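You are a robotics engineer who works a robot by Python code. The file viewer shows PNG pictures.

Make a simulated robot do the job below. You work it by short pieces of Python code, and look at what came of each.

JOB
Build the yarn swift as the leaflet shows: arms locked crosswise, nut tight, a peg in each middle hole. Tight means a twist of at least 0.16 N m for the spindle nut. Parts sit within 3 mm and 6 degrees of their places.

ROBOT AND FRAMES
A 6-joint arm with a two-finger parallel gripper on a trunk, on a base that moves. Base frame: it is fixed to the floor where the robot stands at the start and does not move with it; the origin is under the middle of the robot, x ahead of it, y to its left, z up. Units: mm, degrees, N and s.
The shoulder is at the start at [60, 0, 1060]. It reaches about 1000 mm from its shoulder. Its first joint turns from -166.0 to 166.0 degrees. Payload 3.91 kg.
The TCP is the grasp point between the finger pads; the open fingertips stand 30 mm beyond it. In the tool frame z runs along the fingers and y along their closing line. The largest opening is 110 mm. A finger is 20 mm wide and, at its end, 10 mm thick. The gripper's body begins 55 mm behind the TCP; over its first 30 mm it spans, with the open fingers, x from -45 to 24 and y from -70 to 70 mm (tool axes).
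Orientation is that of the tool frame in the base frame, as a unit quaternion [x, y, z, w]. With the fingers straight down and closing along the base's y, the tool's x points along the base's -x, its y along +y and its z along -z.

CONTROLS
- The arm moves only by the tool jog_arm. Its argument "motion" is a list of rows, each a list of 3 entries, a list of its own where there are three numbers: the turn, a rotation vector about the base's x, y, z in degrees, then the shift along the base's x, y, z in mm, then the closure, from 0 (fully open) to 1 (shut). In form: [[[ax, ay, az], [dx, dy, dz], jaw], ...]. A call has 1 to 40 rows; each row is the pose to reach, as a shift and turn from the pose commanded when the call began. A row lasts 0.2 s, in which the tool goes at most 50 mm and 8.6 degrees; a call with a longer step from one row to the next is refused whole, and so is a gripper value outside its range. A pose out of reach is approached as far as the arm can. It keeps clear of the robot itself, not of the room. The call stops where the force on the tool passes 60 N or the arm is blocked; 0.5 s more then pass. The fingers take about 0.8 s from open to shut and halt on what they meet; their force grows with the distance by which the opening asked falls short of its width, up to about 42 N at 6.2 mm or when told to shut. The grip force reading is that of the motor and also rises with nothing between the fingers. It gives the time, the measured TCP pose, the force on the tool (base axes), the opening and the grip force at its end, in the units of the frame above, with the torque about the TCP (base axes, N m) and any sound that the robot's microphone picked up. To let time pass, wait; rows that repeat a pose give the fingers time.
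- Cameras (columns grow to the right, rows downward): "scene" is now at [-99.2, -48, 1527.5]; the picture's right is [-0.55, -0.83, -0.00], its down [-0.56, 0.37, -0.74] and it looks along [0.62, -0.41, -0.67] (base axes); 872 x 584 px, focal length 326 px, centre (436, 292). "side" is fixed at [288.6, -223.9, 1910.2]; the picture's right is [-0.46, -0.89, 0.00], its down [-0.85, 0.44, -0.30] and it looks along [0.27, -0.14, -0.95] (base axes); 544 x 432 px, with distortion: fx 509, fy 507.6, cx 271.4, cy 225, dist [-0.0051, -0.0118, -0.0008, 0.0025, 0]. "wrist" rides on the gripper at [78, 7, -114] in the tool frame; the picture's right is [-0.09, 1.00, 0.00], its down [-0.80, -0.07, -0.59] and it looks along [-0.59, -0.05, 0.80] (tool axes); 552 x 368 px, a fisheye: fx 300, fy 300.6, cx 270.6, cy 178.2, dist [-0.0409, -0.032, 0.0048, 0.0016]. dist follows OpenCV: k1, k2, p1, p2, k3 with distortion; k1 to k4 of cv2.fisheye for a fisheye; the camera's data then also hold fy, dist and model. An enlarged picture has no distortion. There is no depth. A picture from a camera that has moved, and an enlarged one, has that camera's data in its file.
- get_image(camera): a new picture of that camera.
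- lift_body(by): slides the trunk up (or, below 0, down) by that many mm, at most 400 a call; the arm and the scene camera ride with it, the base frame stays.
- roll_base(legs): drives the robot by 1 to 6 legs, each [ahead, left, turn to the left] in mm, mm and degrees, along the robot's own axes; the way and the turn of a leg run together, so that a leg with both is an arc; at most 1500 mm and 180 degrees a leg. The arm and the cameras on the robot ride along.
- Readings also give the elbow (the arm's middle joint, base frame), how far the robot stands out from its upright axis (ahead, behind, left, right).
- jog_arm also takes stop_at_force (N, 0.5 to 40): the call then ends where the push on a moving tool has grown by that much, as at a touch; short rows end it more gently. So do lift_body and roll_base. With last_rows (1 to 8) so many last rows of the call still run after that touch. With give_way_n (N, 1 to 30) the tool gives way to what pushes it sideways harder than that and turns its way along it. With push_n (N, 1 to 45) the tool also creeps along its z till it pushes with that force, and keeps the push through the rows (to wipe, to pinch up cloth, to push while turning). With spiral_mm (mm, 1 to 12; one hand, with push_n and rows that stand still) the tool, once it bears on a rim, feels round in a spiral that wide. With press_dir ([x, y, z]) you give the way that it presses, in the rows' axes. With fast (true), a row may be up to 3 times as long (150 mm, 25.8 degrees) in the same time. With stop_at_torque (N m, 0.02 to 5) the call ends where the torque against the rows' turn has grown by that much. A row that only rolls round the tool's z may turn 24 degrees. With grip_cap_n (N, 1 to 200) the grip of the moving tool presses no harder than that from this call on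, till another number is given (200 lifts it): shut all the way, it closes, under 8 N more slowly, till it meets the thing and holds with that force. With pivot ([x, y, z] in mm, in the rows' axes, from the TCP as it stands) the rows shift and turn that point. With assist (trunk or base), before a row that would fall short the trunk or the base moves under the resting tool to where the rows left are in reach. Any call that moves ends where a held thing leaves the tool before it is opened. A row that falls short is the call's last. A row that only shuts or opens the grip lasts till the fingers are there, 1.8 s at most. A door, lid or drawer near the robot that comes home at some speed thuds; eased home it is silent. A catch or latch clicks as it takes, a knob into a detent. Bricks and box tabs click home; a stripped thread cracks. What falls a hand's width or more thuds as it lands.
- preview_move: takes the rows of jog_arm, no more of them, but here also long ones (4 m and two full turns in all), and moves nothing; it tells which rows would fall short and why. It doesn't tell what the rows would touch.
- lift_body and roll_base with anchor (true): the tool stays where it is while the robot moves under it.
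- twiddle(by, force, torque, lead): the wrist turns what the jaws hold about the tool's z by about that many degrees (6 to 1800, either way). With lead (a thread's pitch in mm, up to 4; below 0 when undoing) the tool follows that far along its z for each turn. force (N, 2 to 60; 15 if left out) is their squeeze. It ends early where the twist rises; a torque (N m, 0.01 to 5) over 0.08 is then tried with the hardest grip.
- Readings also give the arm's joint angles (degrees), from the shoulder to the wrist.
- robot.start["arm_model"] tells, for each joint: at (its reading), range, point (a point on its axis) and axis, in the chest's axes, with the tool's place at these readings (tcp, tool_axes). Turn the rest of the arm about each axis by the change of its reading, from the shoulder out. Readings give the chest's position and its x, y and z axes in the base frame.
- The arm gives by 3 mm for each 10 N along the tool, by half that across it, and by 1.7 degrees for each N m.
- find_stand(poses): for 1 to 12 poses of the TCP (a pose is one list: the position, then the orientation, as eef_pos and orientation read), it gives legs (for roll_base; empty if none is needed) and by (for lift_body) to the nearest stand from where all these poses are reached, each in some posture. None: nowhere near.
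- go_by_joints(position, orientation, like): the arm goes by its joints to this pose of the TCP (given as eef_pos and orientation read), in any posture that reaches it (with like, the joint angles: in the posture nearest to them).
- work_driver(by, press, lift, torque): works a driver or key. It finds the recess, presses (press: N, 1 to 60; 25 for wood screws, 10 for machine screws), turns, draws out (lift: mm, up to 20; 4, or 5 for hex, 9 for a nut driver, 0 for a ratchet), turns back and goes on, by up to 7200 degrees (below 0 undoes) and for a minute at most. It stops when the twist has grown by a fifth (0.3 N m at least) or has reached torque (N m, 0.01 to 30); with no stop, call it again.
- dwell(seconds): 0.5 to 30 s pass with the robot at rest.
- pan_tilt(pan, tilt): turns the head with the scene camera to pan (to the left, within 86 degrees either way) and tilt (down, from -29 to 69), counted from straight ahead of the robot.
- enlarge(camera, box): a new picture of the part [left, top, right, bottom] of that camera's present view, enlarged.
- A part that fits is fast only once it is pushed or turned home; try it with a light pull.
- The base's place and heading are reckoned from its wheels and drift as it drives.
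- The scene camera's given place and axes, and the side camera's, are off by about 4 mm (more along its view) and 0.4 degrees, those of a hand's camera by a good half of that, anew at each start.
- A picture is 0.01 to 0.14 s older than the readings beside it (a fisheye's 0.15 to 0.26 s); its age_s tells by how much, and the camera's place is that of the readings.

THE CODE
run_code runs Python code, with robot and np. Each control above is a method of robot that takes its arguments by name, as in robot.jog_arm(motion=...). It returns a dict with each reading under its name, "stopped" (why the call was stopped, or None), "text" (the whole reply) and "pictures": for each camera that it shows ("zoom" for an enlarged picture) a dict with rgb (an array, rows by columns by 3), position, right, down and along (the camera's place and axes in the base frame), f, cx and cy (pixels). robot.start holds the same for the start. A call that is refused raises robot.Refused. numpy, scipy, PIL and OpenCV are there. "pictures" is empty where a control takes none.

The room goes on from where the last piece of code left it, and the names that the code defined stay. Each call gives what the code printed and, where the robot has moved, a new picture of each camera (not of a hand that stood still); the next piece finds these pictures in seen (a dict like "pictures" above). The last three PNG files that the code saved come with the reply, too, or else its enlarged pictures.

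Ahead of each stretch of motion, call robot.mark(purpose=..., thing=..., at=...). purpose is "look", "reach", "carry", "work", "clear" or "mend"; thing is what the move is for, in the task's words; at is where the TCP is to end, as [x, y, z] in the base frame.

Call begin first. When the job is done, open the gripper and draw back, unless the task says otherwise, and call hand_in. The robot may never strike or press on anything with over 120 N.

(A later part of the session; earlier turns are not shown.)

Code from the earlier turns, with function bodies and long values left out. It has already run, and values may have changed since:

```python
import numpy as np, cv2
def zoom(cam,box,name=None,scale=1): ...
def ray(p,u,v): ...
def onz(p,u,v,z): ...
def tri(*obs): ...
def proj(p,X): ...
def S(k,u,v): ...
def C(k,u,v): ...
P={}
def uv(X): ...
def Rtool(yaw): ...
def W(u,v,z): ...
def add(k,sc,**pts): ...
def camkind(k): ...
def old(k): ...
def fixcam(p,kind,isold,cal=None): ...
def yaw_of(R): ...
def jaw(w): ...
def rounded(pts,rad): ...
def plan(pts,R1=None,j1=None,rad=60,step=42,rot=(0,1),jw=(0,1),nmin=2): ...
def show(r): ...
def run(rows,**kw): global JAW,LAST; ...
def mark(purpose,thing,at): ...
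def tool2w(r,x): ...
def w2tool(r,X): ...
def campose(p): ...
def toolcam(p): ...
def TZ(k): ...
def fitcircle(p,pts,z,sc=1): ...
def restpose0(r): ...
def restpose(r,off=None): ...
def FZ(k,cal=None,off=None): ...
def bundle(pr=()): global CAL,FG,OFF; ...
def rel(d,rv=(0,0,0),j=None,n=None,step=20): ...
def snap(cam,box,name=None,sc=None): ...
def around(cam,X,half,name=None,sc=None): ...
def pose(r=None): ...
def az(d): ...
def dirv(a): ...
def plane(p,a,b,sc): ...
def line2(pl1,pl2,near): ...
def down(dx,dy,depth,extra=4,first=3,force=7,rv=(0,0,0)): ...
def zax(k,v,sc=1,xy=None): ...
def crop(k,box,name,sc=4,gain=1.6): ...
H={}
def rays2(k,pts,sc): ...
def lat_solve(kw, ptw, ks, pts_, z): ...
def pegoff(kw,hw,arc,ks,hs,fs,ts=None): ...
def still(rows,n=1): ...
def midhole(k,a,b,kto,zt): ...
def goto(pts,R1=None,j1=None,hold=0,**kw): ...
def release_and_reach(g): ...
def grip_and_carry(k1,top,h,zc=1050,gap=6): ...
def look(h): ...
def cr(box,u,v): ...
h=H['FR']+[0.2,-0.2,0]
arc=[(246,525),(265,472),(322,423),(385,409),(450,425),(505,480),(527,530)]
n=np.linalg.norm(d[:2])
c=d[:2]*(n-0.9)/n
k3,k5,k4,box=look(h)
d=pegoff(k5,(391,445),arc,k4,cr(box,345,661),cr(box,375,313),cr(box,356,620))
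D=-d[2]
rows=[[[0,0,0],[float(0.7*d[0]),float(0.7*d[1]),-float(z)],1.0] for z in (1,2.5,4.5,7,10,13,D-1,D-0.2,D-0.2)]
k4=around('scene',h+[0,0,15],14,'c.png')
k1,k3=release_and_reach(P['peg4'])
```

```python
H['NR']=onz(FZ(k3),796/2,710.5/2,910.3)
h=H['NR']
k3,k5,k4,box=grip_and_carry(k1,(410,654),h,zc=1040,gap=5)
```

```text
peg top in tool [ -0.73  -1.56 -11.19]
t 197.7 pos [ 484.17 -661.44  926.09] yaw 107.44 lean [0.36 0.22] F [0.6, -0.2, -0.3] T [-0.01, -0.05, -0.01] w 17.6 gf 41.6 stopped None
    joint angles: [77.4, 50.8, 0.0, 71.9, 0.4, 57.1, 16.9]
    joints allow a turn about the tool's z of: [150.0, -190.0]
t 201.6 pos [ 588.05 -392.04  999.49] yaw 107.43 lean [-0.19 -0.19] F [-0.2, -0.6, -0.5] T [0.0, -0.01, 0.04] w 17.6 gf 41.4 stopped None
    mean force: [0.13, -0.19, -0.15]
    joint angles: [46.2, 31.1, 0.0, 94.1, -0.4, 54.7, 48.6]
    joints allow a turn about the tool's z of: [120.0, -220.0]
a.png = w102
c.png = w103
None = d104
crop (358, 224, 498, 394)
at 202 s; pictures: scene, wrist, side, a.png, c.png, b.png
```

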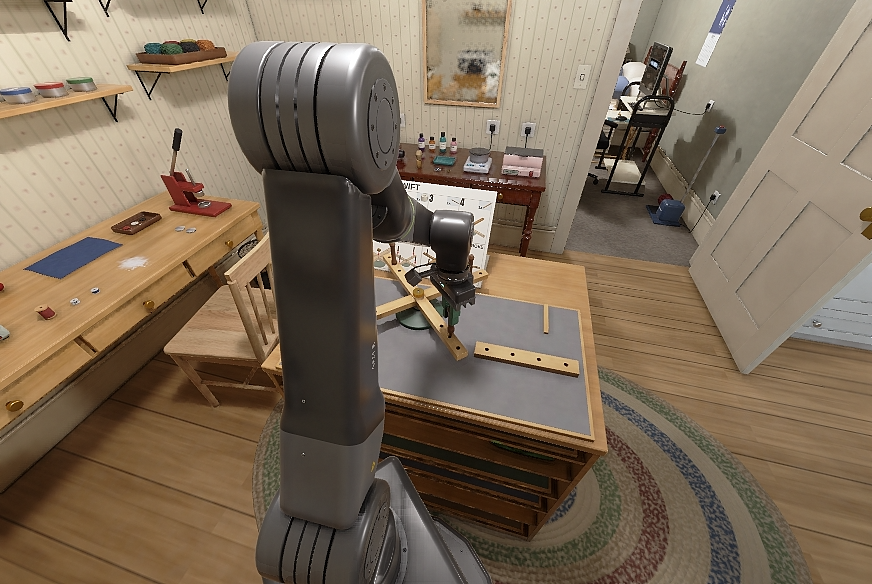

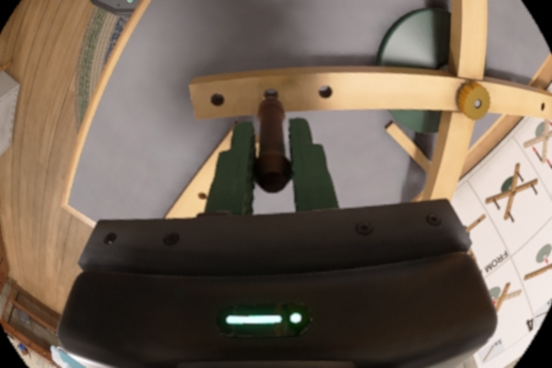

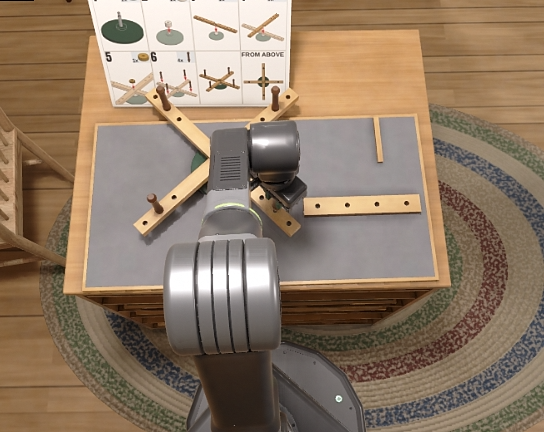

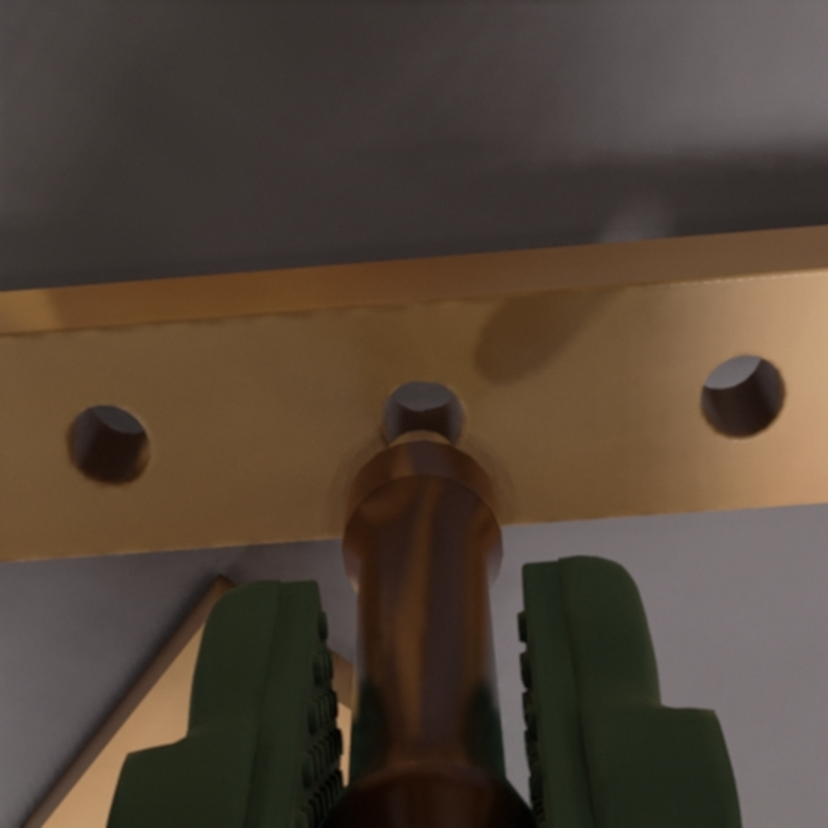

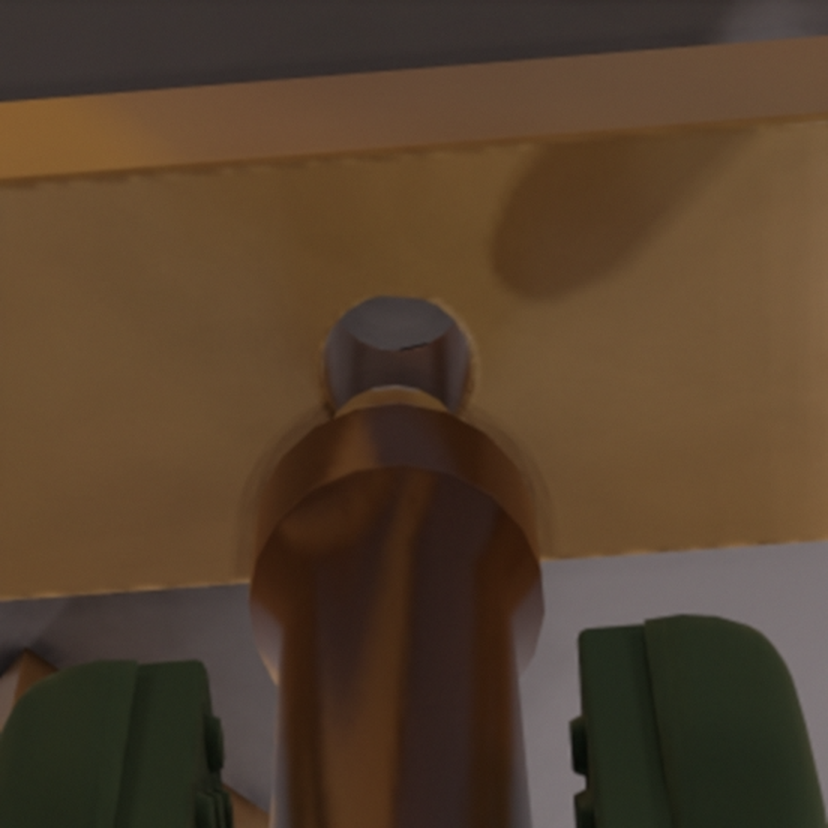

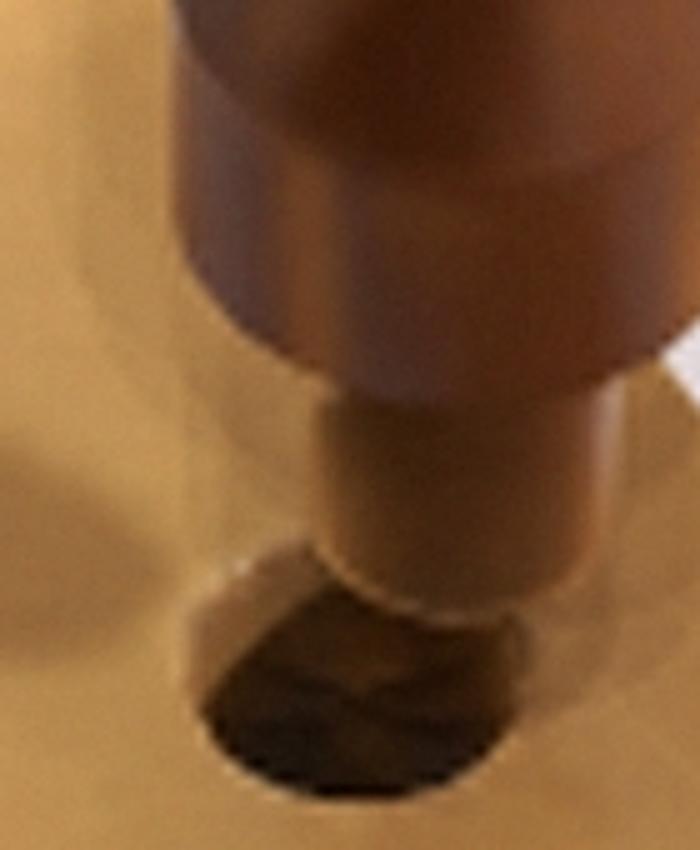

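```python
arc=[(257,520),(277,468),(335,417),(395,405),(460,422),(515,475),(537,525)]
d=pegoff(k5,(399,372),arc,k4,cr(box,358,668),cr(box,468,182),cr(box,462,500))
assert np.linalg.norm(d[:2])<6
n=np.linalg.norm(d[:2]);c=d[:2]*(n-0.7)/n
run(still(rel([c[0],c[1],d[2]+17.0],n=3),2))
k3,k5,k4,box=look(h)
```

```text
foot in tool [-2.92 -0.71] 18.0 0.11 hole [ 587.14 -390.32  911.68] [0.06, 0.06] foot [ 587.56 -393.16  932.83] [0.02, 0.02] tri diff [ -0.41   2.84 -21.15]
lateral diff [-0.42  2.88]
lateral diff tenon [-0.49  3.19]
wrist only [ -0.46   3.07 -21.16]
t 202.7 pos [ 588.76 -389.67  995.2 ] yaw 107.44 lean [-0.14 -0.25] F [-0.1, 0.7, -0.7] T [-0.02, -0.01, 0.01] w 17.6 gf 42.0 stopped None
    mean force: [0.09, -0.05, -0.27]
    joint angles: [45.9, 31.5, 0.0, 94.5, -0.4, 54.0, 48.8]
    joints allow a turn about the tool's z of: [120.0, -220.0]
a.png = w105
c.png = w106
None = d107
crop (358, 224, 498, 394)
at 203 s; pictures: scene, wrist, side, a.png, c.png, b.png
```

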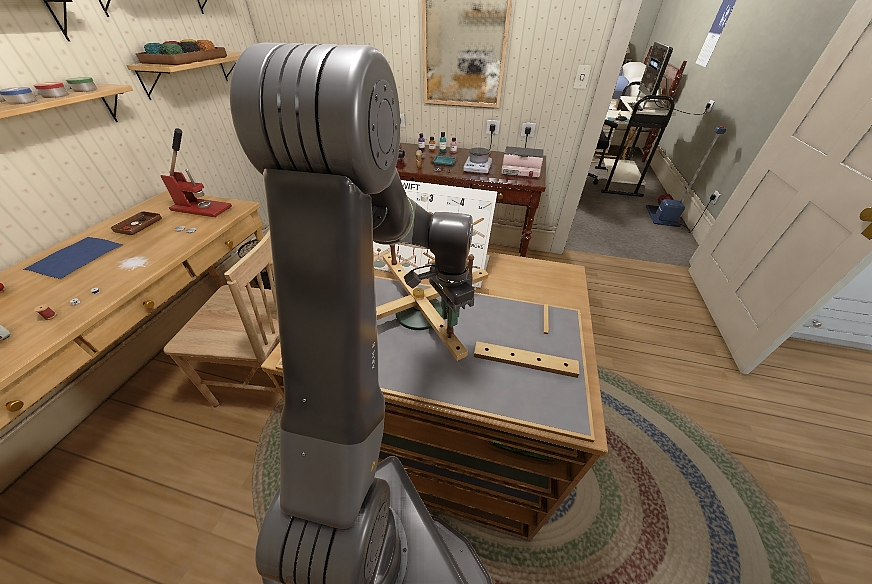

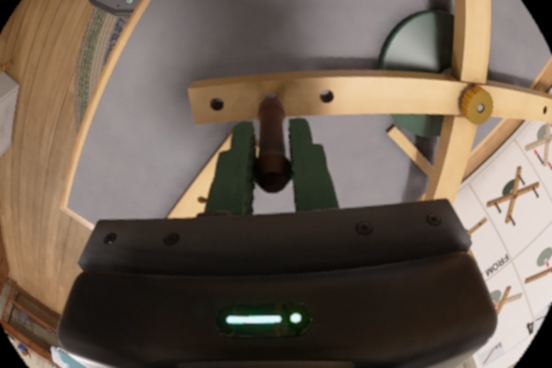

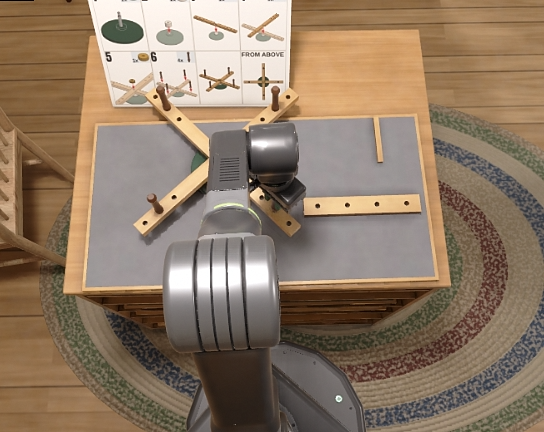

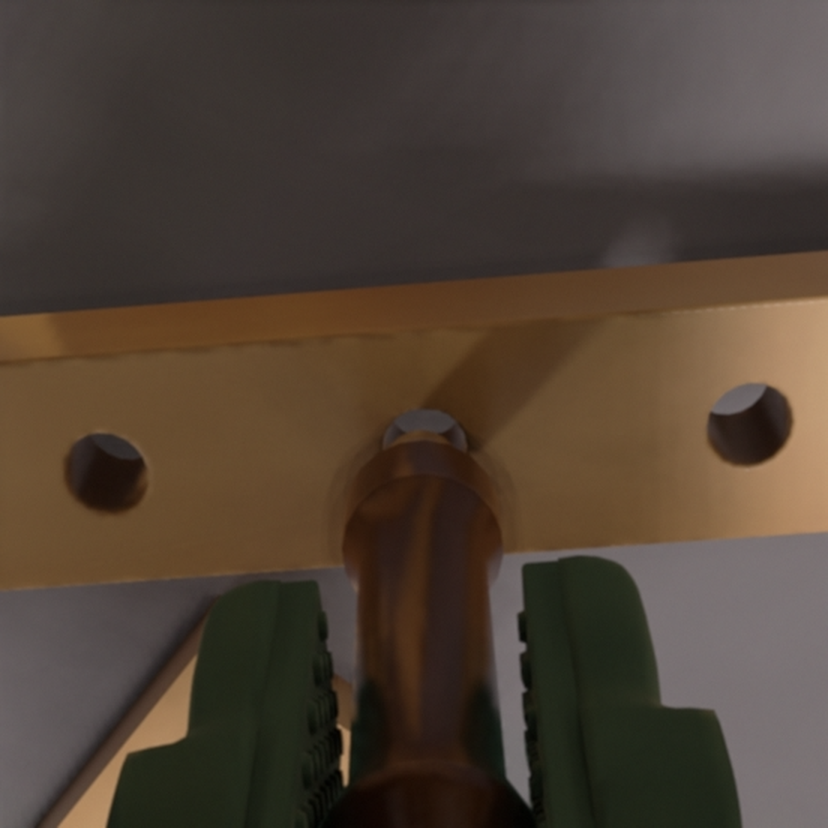

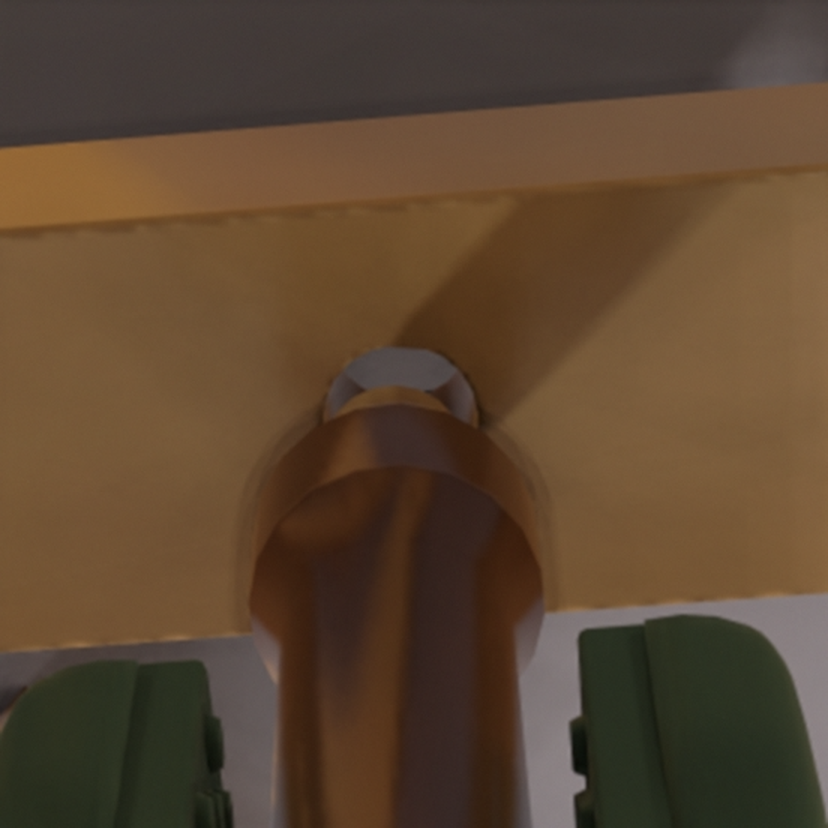

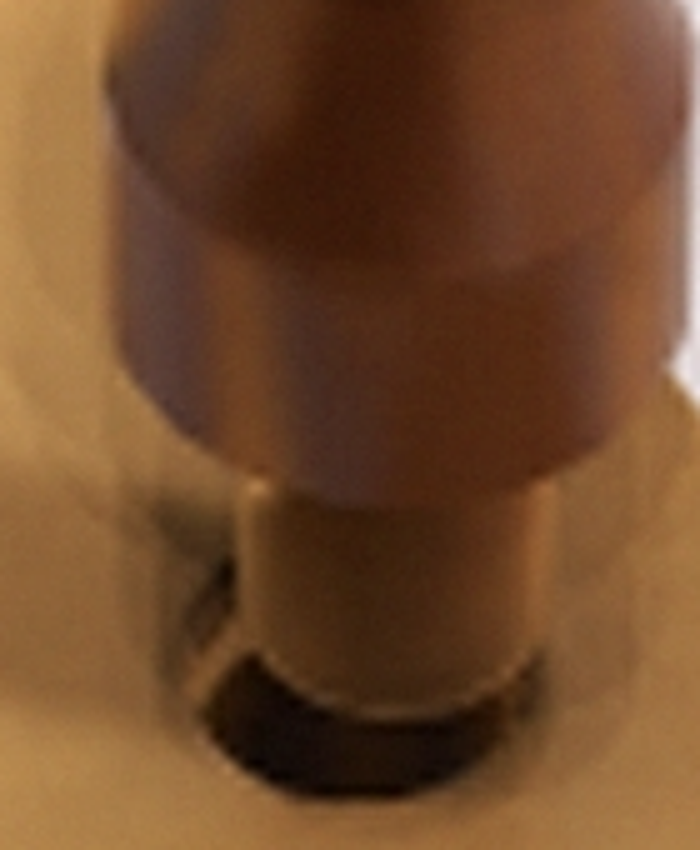

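```python
d=pegoff(k5,(402,424),arc,k4,cr(box,358,668),cr(box,397,280),cr(box,392,600))
assert np.linalg.norm(d[:2])<1.8
D=-d[2]
rows=[[[0,0,0],[float(0.85*d[0]),float(0.85*d[1]),-float(z)],1.0] for z in (0.3,1.2,3,5,6.5)]
run(rows,stop_at_force=2.5)
k4=around('scene',h+[0,0,15],14,'c.png');crop(k4,box,'b.png',5,1.8)
```

```text
foot in tool [-2.92 -0.71] 18.0 0.11 hole [ 588.74 -390.75  909.62] [0.02, 0.02] foot [ 588.42 -391.3   927.72] [0.05, 0.05] tri diff [  0.32   0.54 -18.1 ]
lateral diff [0.31 0.6 ]
lateral diff tenon [0.24 0.92]
wrist only [  0.31   0.64 -18.1 ]
t 204.0 pos [ 588.76 -388.22  990.57] yaw 107.42 lean [-0.21 -0.25] F [-0.1, 0.3, -0.3] T [0.02, 0.0, -0.01] w 17.6 gf 42.0 stopped None
    joint angles: [45.8, 32.0, 0.0, 94.9, -0.4, 53.1, 48.9]
    joints allow a turn about the tool's z of: [120.0, -220.0]
c.png = d108
at 204 s; pictures: scene, wrist, side, c.png, b.png
```

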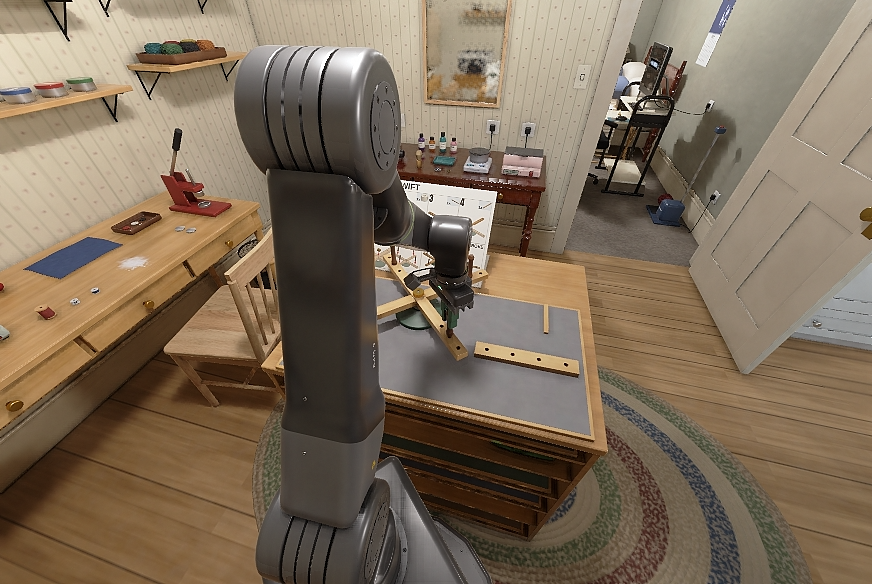

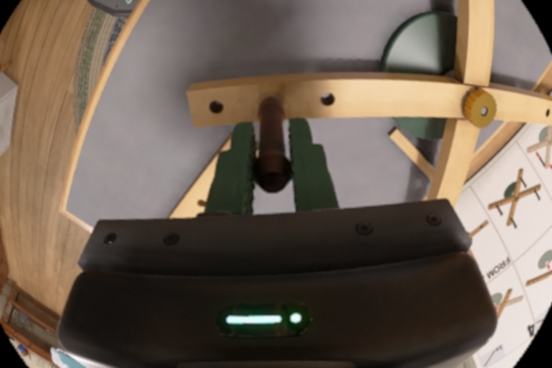

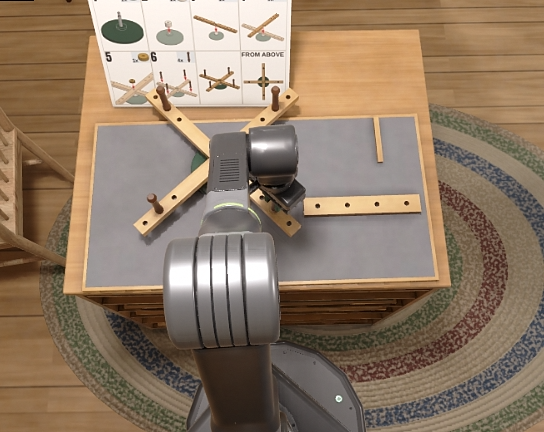

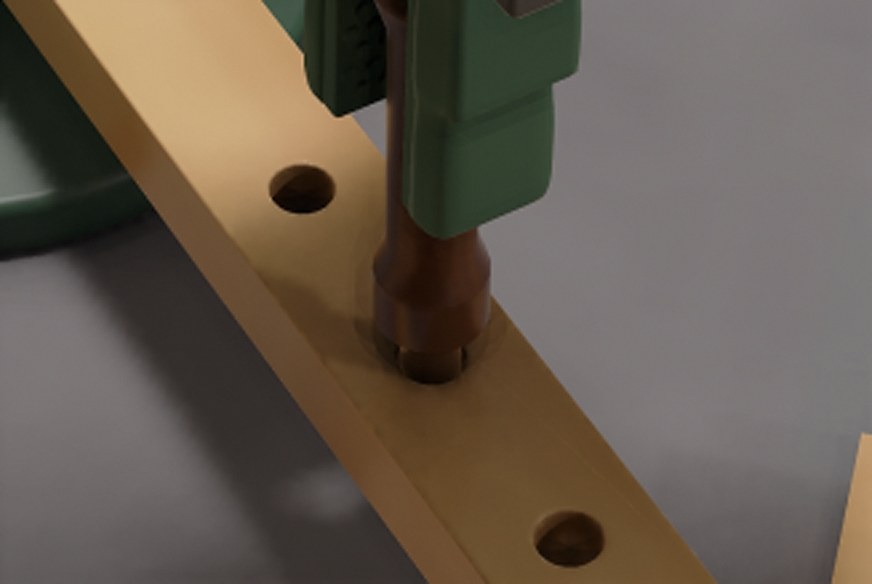

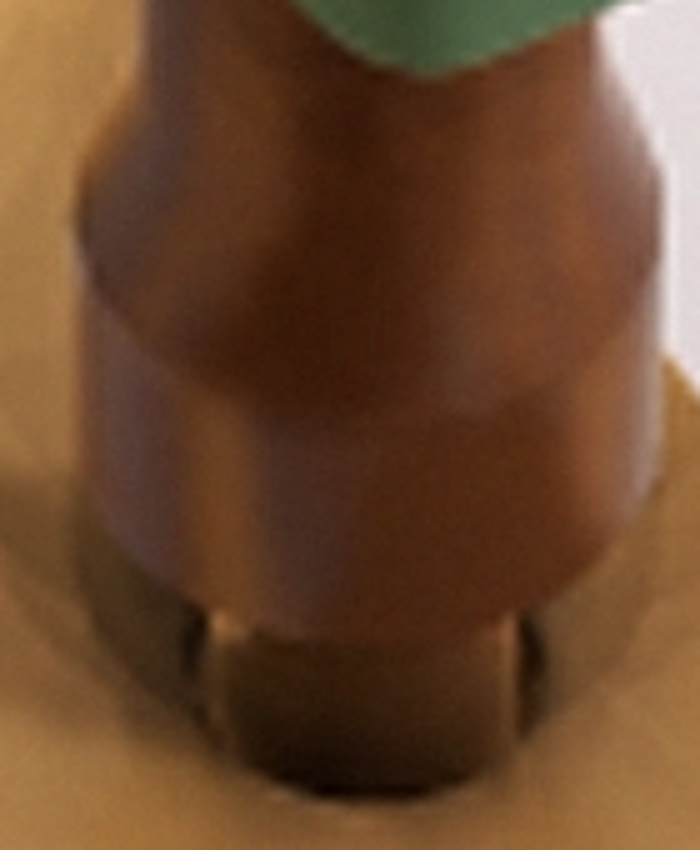

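```python
rows=[[[0,0,0],[0,0,-float(z)],1.0] for z in (2,5,8,10,11,11)]
run(rows,stop_at_force=2.5)
k4=around('scene',h+[0,0,15],14,'c.png')
```

```text
t 205.4 pos [ 588.98 -389.83  979.33] yaw 107.50 lean [-0.2  -0.22] F [-0.2, 0.3, 0.5] T [-0.01, -0.01, -0.01] w 17.6 gf 41.7 stopped None
    joint angles: [45.9, 33.1, 0.0, 95.4, -0.5, 51.5, 48.9]
    joints allow a turn about the tool's z of: [120.0, -220.0]
c.png = d109
at 205 s; pictures: scene, wrist, side, c.png
```

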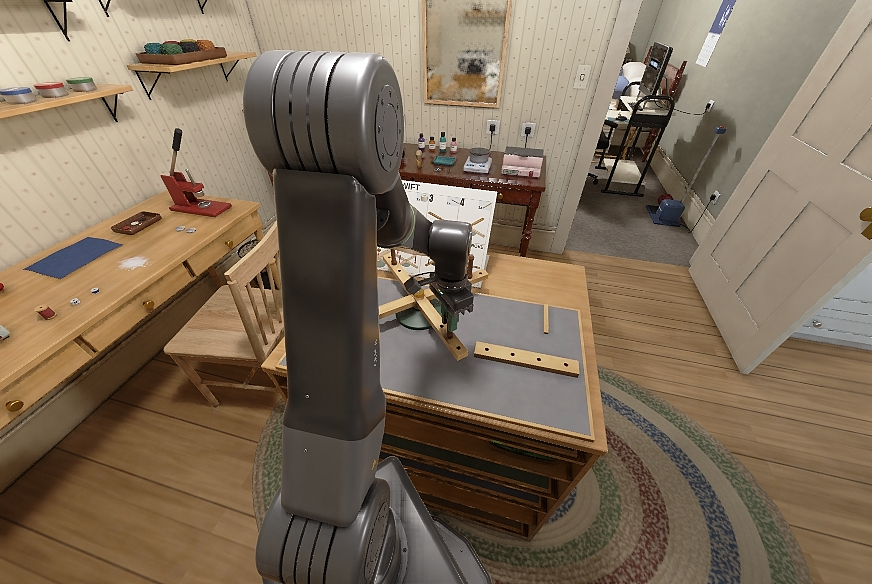

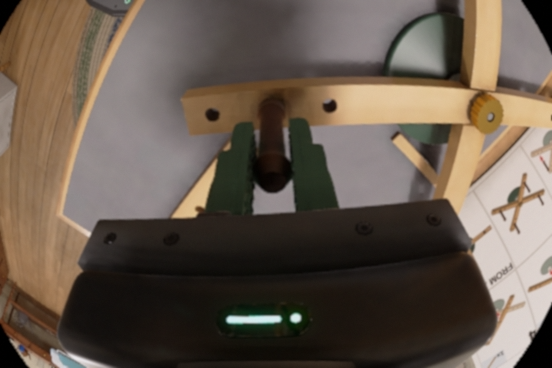

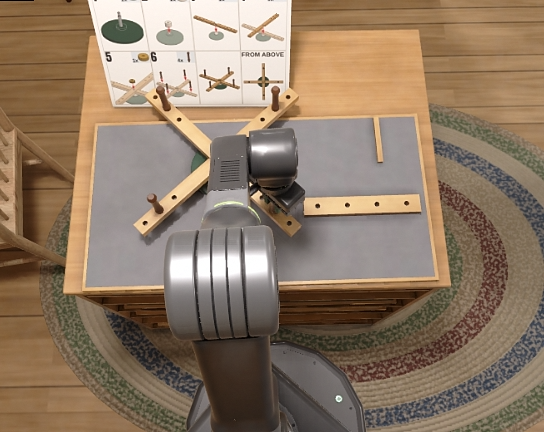

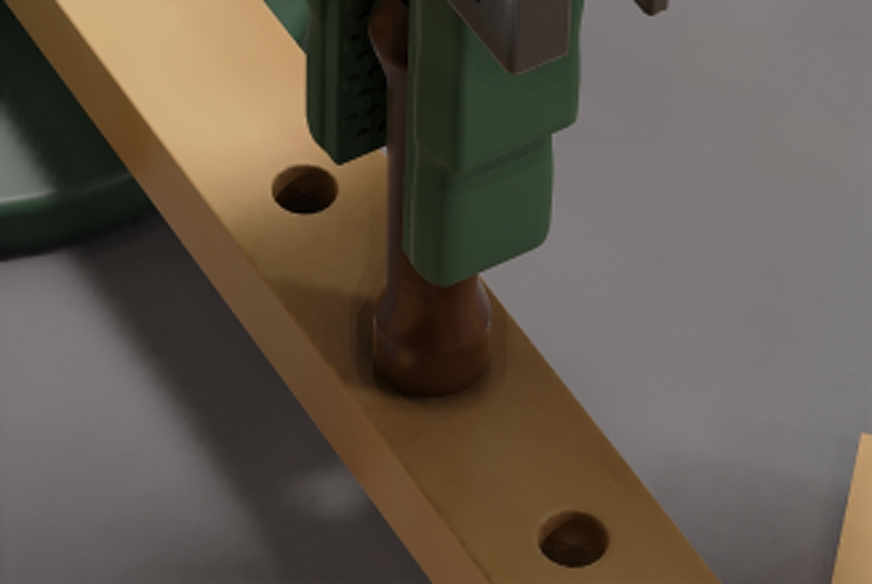

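```python
p,R=pose()
mark('clear','peg',[410,-540,1090])
run([[[0,0,0],[0,0,0],jaw(45)]])
goto([[p[0],p[1],1075],[410,-540,1090]],None,0.0,rad=[45],jw=(0.1,0.8),hold=1)
k3=snap('side',[125,55,315,245],'a.png');k4=around('side',P['sp_top'],25,'b.png');k5=snap('scene',[325,225,505,375],'c.png')
```

```text
t 206.2 pos [ 589.18 -389.63  979.64] yaw 107.50 lean [-0.26 -0.24] F [0.2, -0.4, -0.7] T [0.01, 0.01, 0.01] w 44.8 gf 0.0 stopped None
    mean force: [-0.07, -0.36, -0.03]
    joint angles: [45.8, 33.1, 0.0, 95.3, -0.4, 51.6, 48.9]
    joints allow a turn about the tool's z of: [120.0, -220.0]
t 209.2 pos [ 407.75 -541.45 1088.91] yaw 107.52 lean [-0.27 -0.17] F [0.0, 0.9, -0.2] T [0.0, -0.01, -0.01] w 109.4 gf 0.1 stopped None
    joint angles: [76.4, 22.7, 0.0, 89.6, -0.4, 67.7, 18.2]
    joints allow a turn about the tool's z of: [150.0, -190.0]
a.png = s110
b.png = s111
c.png = d112
at 209 s; pictures: scene, wrist, side, a.png, b.png, c.png
```

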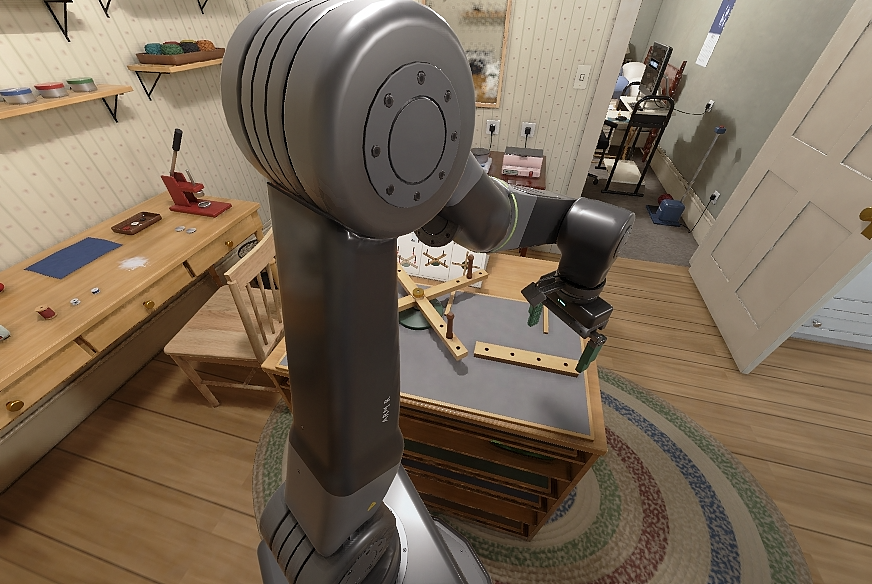

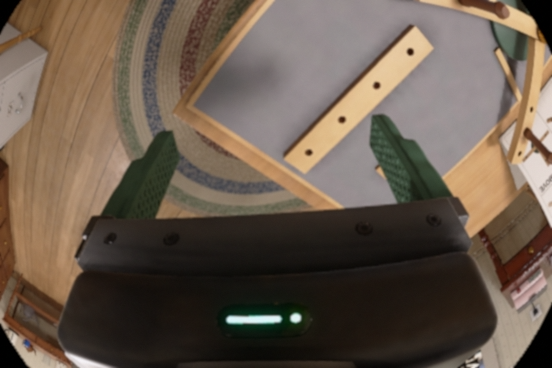

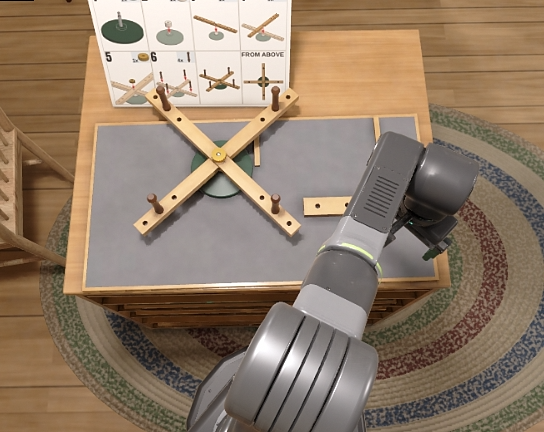

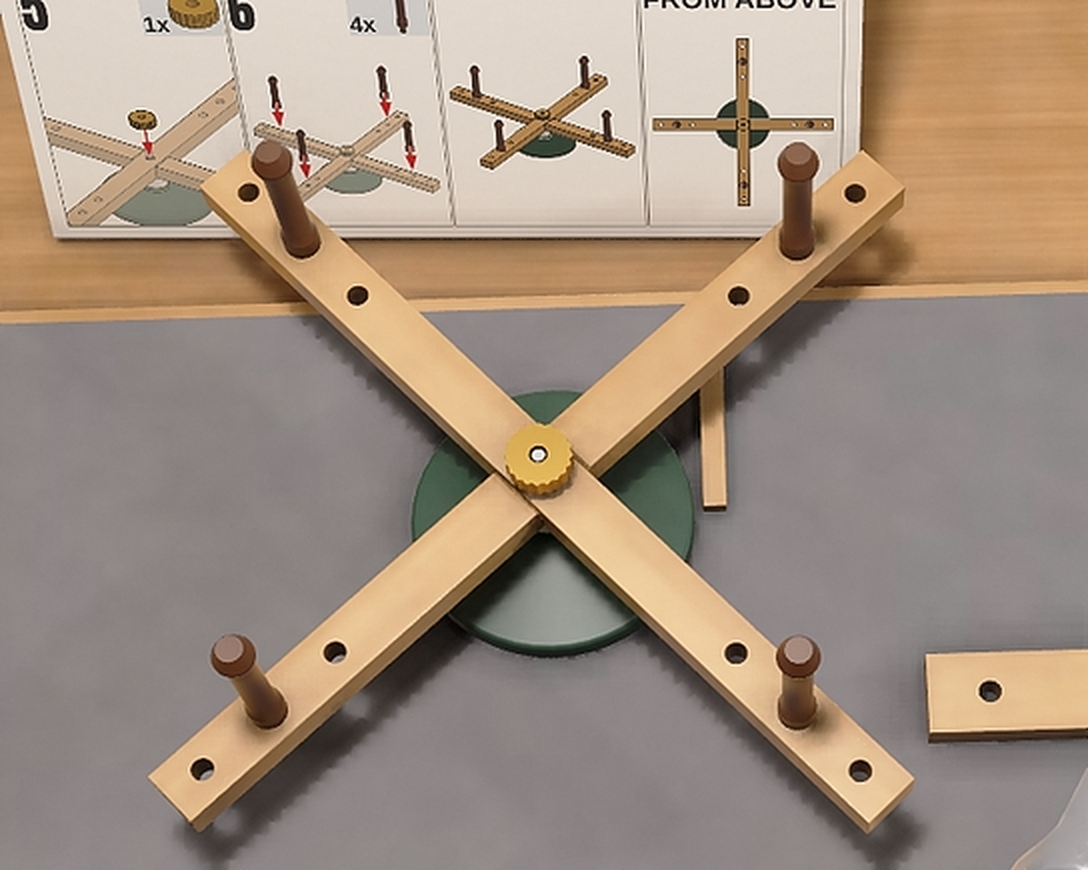

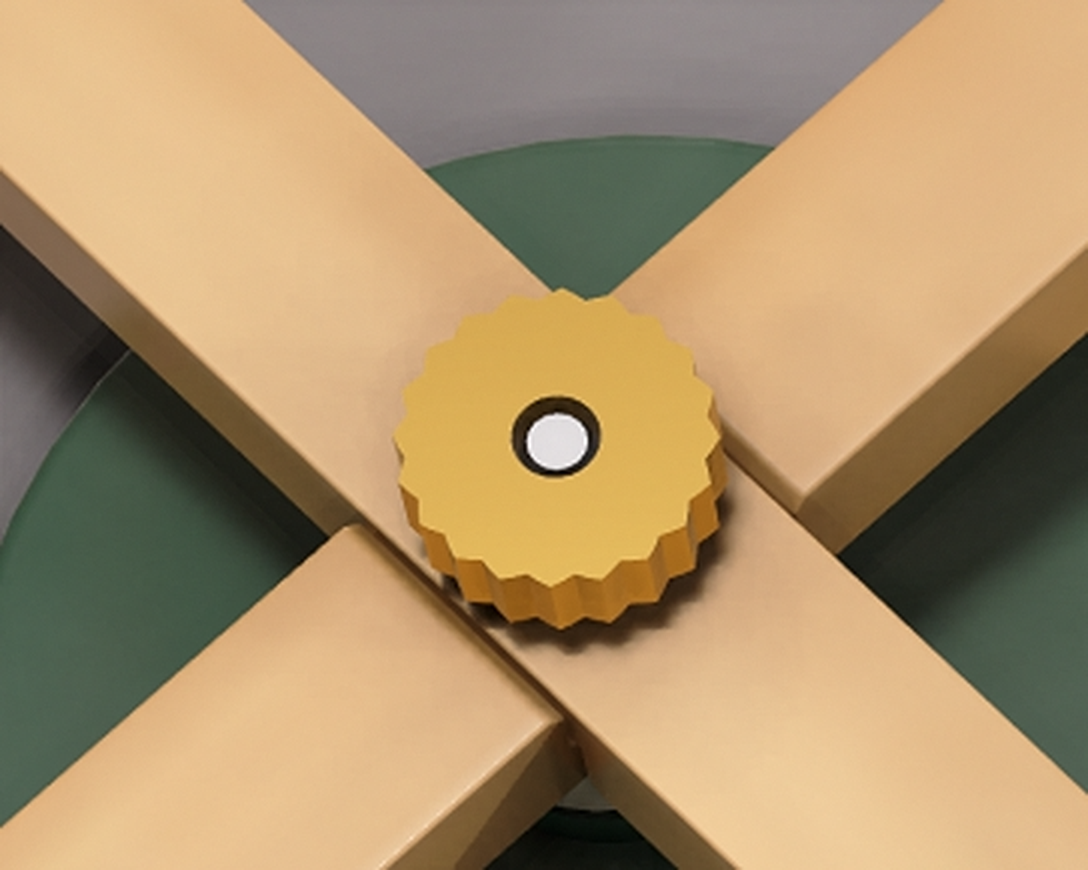

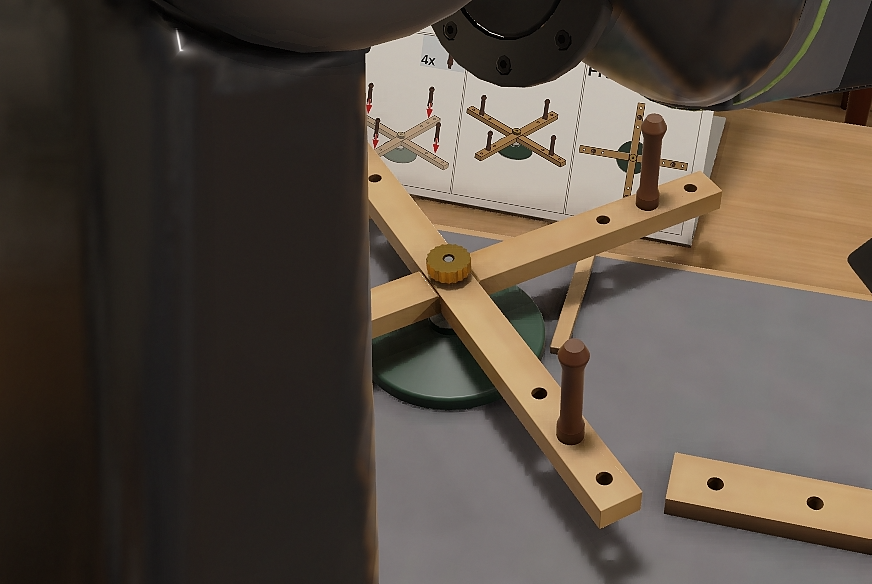

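```python
c=onz(FZ(k4),556/2,437/2,926.4);print('nut',c)
for n,a in dict(FL=(270,153),FR=(798,156),NL=(229,651),NR=(798.5,652)).items():
    X=onz(FZ(k3),a[0]/2,a[1]/2,991);d=X-c;print(n,X,round(np.linalg.norm(d[:2]),1),round(az(d),1))
a=[onz(FZ(k3),u/2,v/2,910.3) for u,v in [(248,192),(860.5,770),(202,769),(855,193)]]
print('cross angle',az(a[0]-a[1])-az(a[3]-a[2])+360)
print(tri((FZ(k3),798/2,156/2),(FZ(k5),654,118)),tri((FZ(k3),798.5/2,652/2),(FZ(k5),574,345.5)))
```

```text
nut [ 750.25 -340.74  926.4 ]
FL [ 910.09 -291.04  991.  ] 167.4 17.3
FR [ 798.04 -501.4   991.  ] 167.6 286.6
NL [ 698.56 -178.19  991.  ] 170.6 107.6
NR [ 586.88 -390.02  991.  ] 170.6 196.8
cross angle 90.14110735451544
(array([ 797.61, -501.25,  991.75]), [0.08, 0.08]) (array([ 586.71, -390.16,  991.46]), [0.21, 0.21])
at 209 s; pictures: none, as the robot has not moved
```

Request:
hand_in()

```text
Handed in.
```

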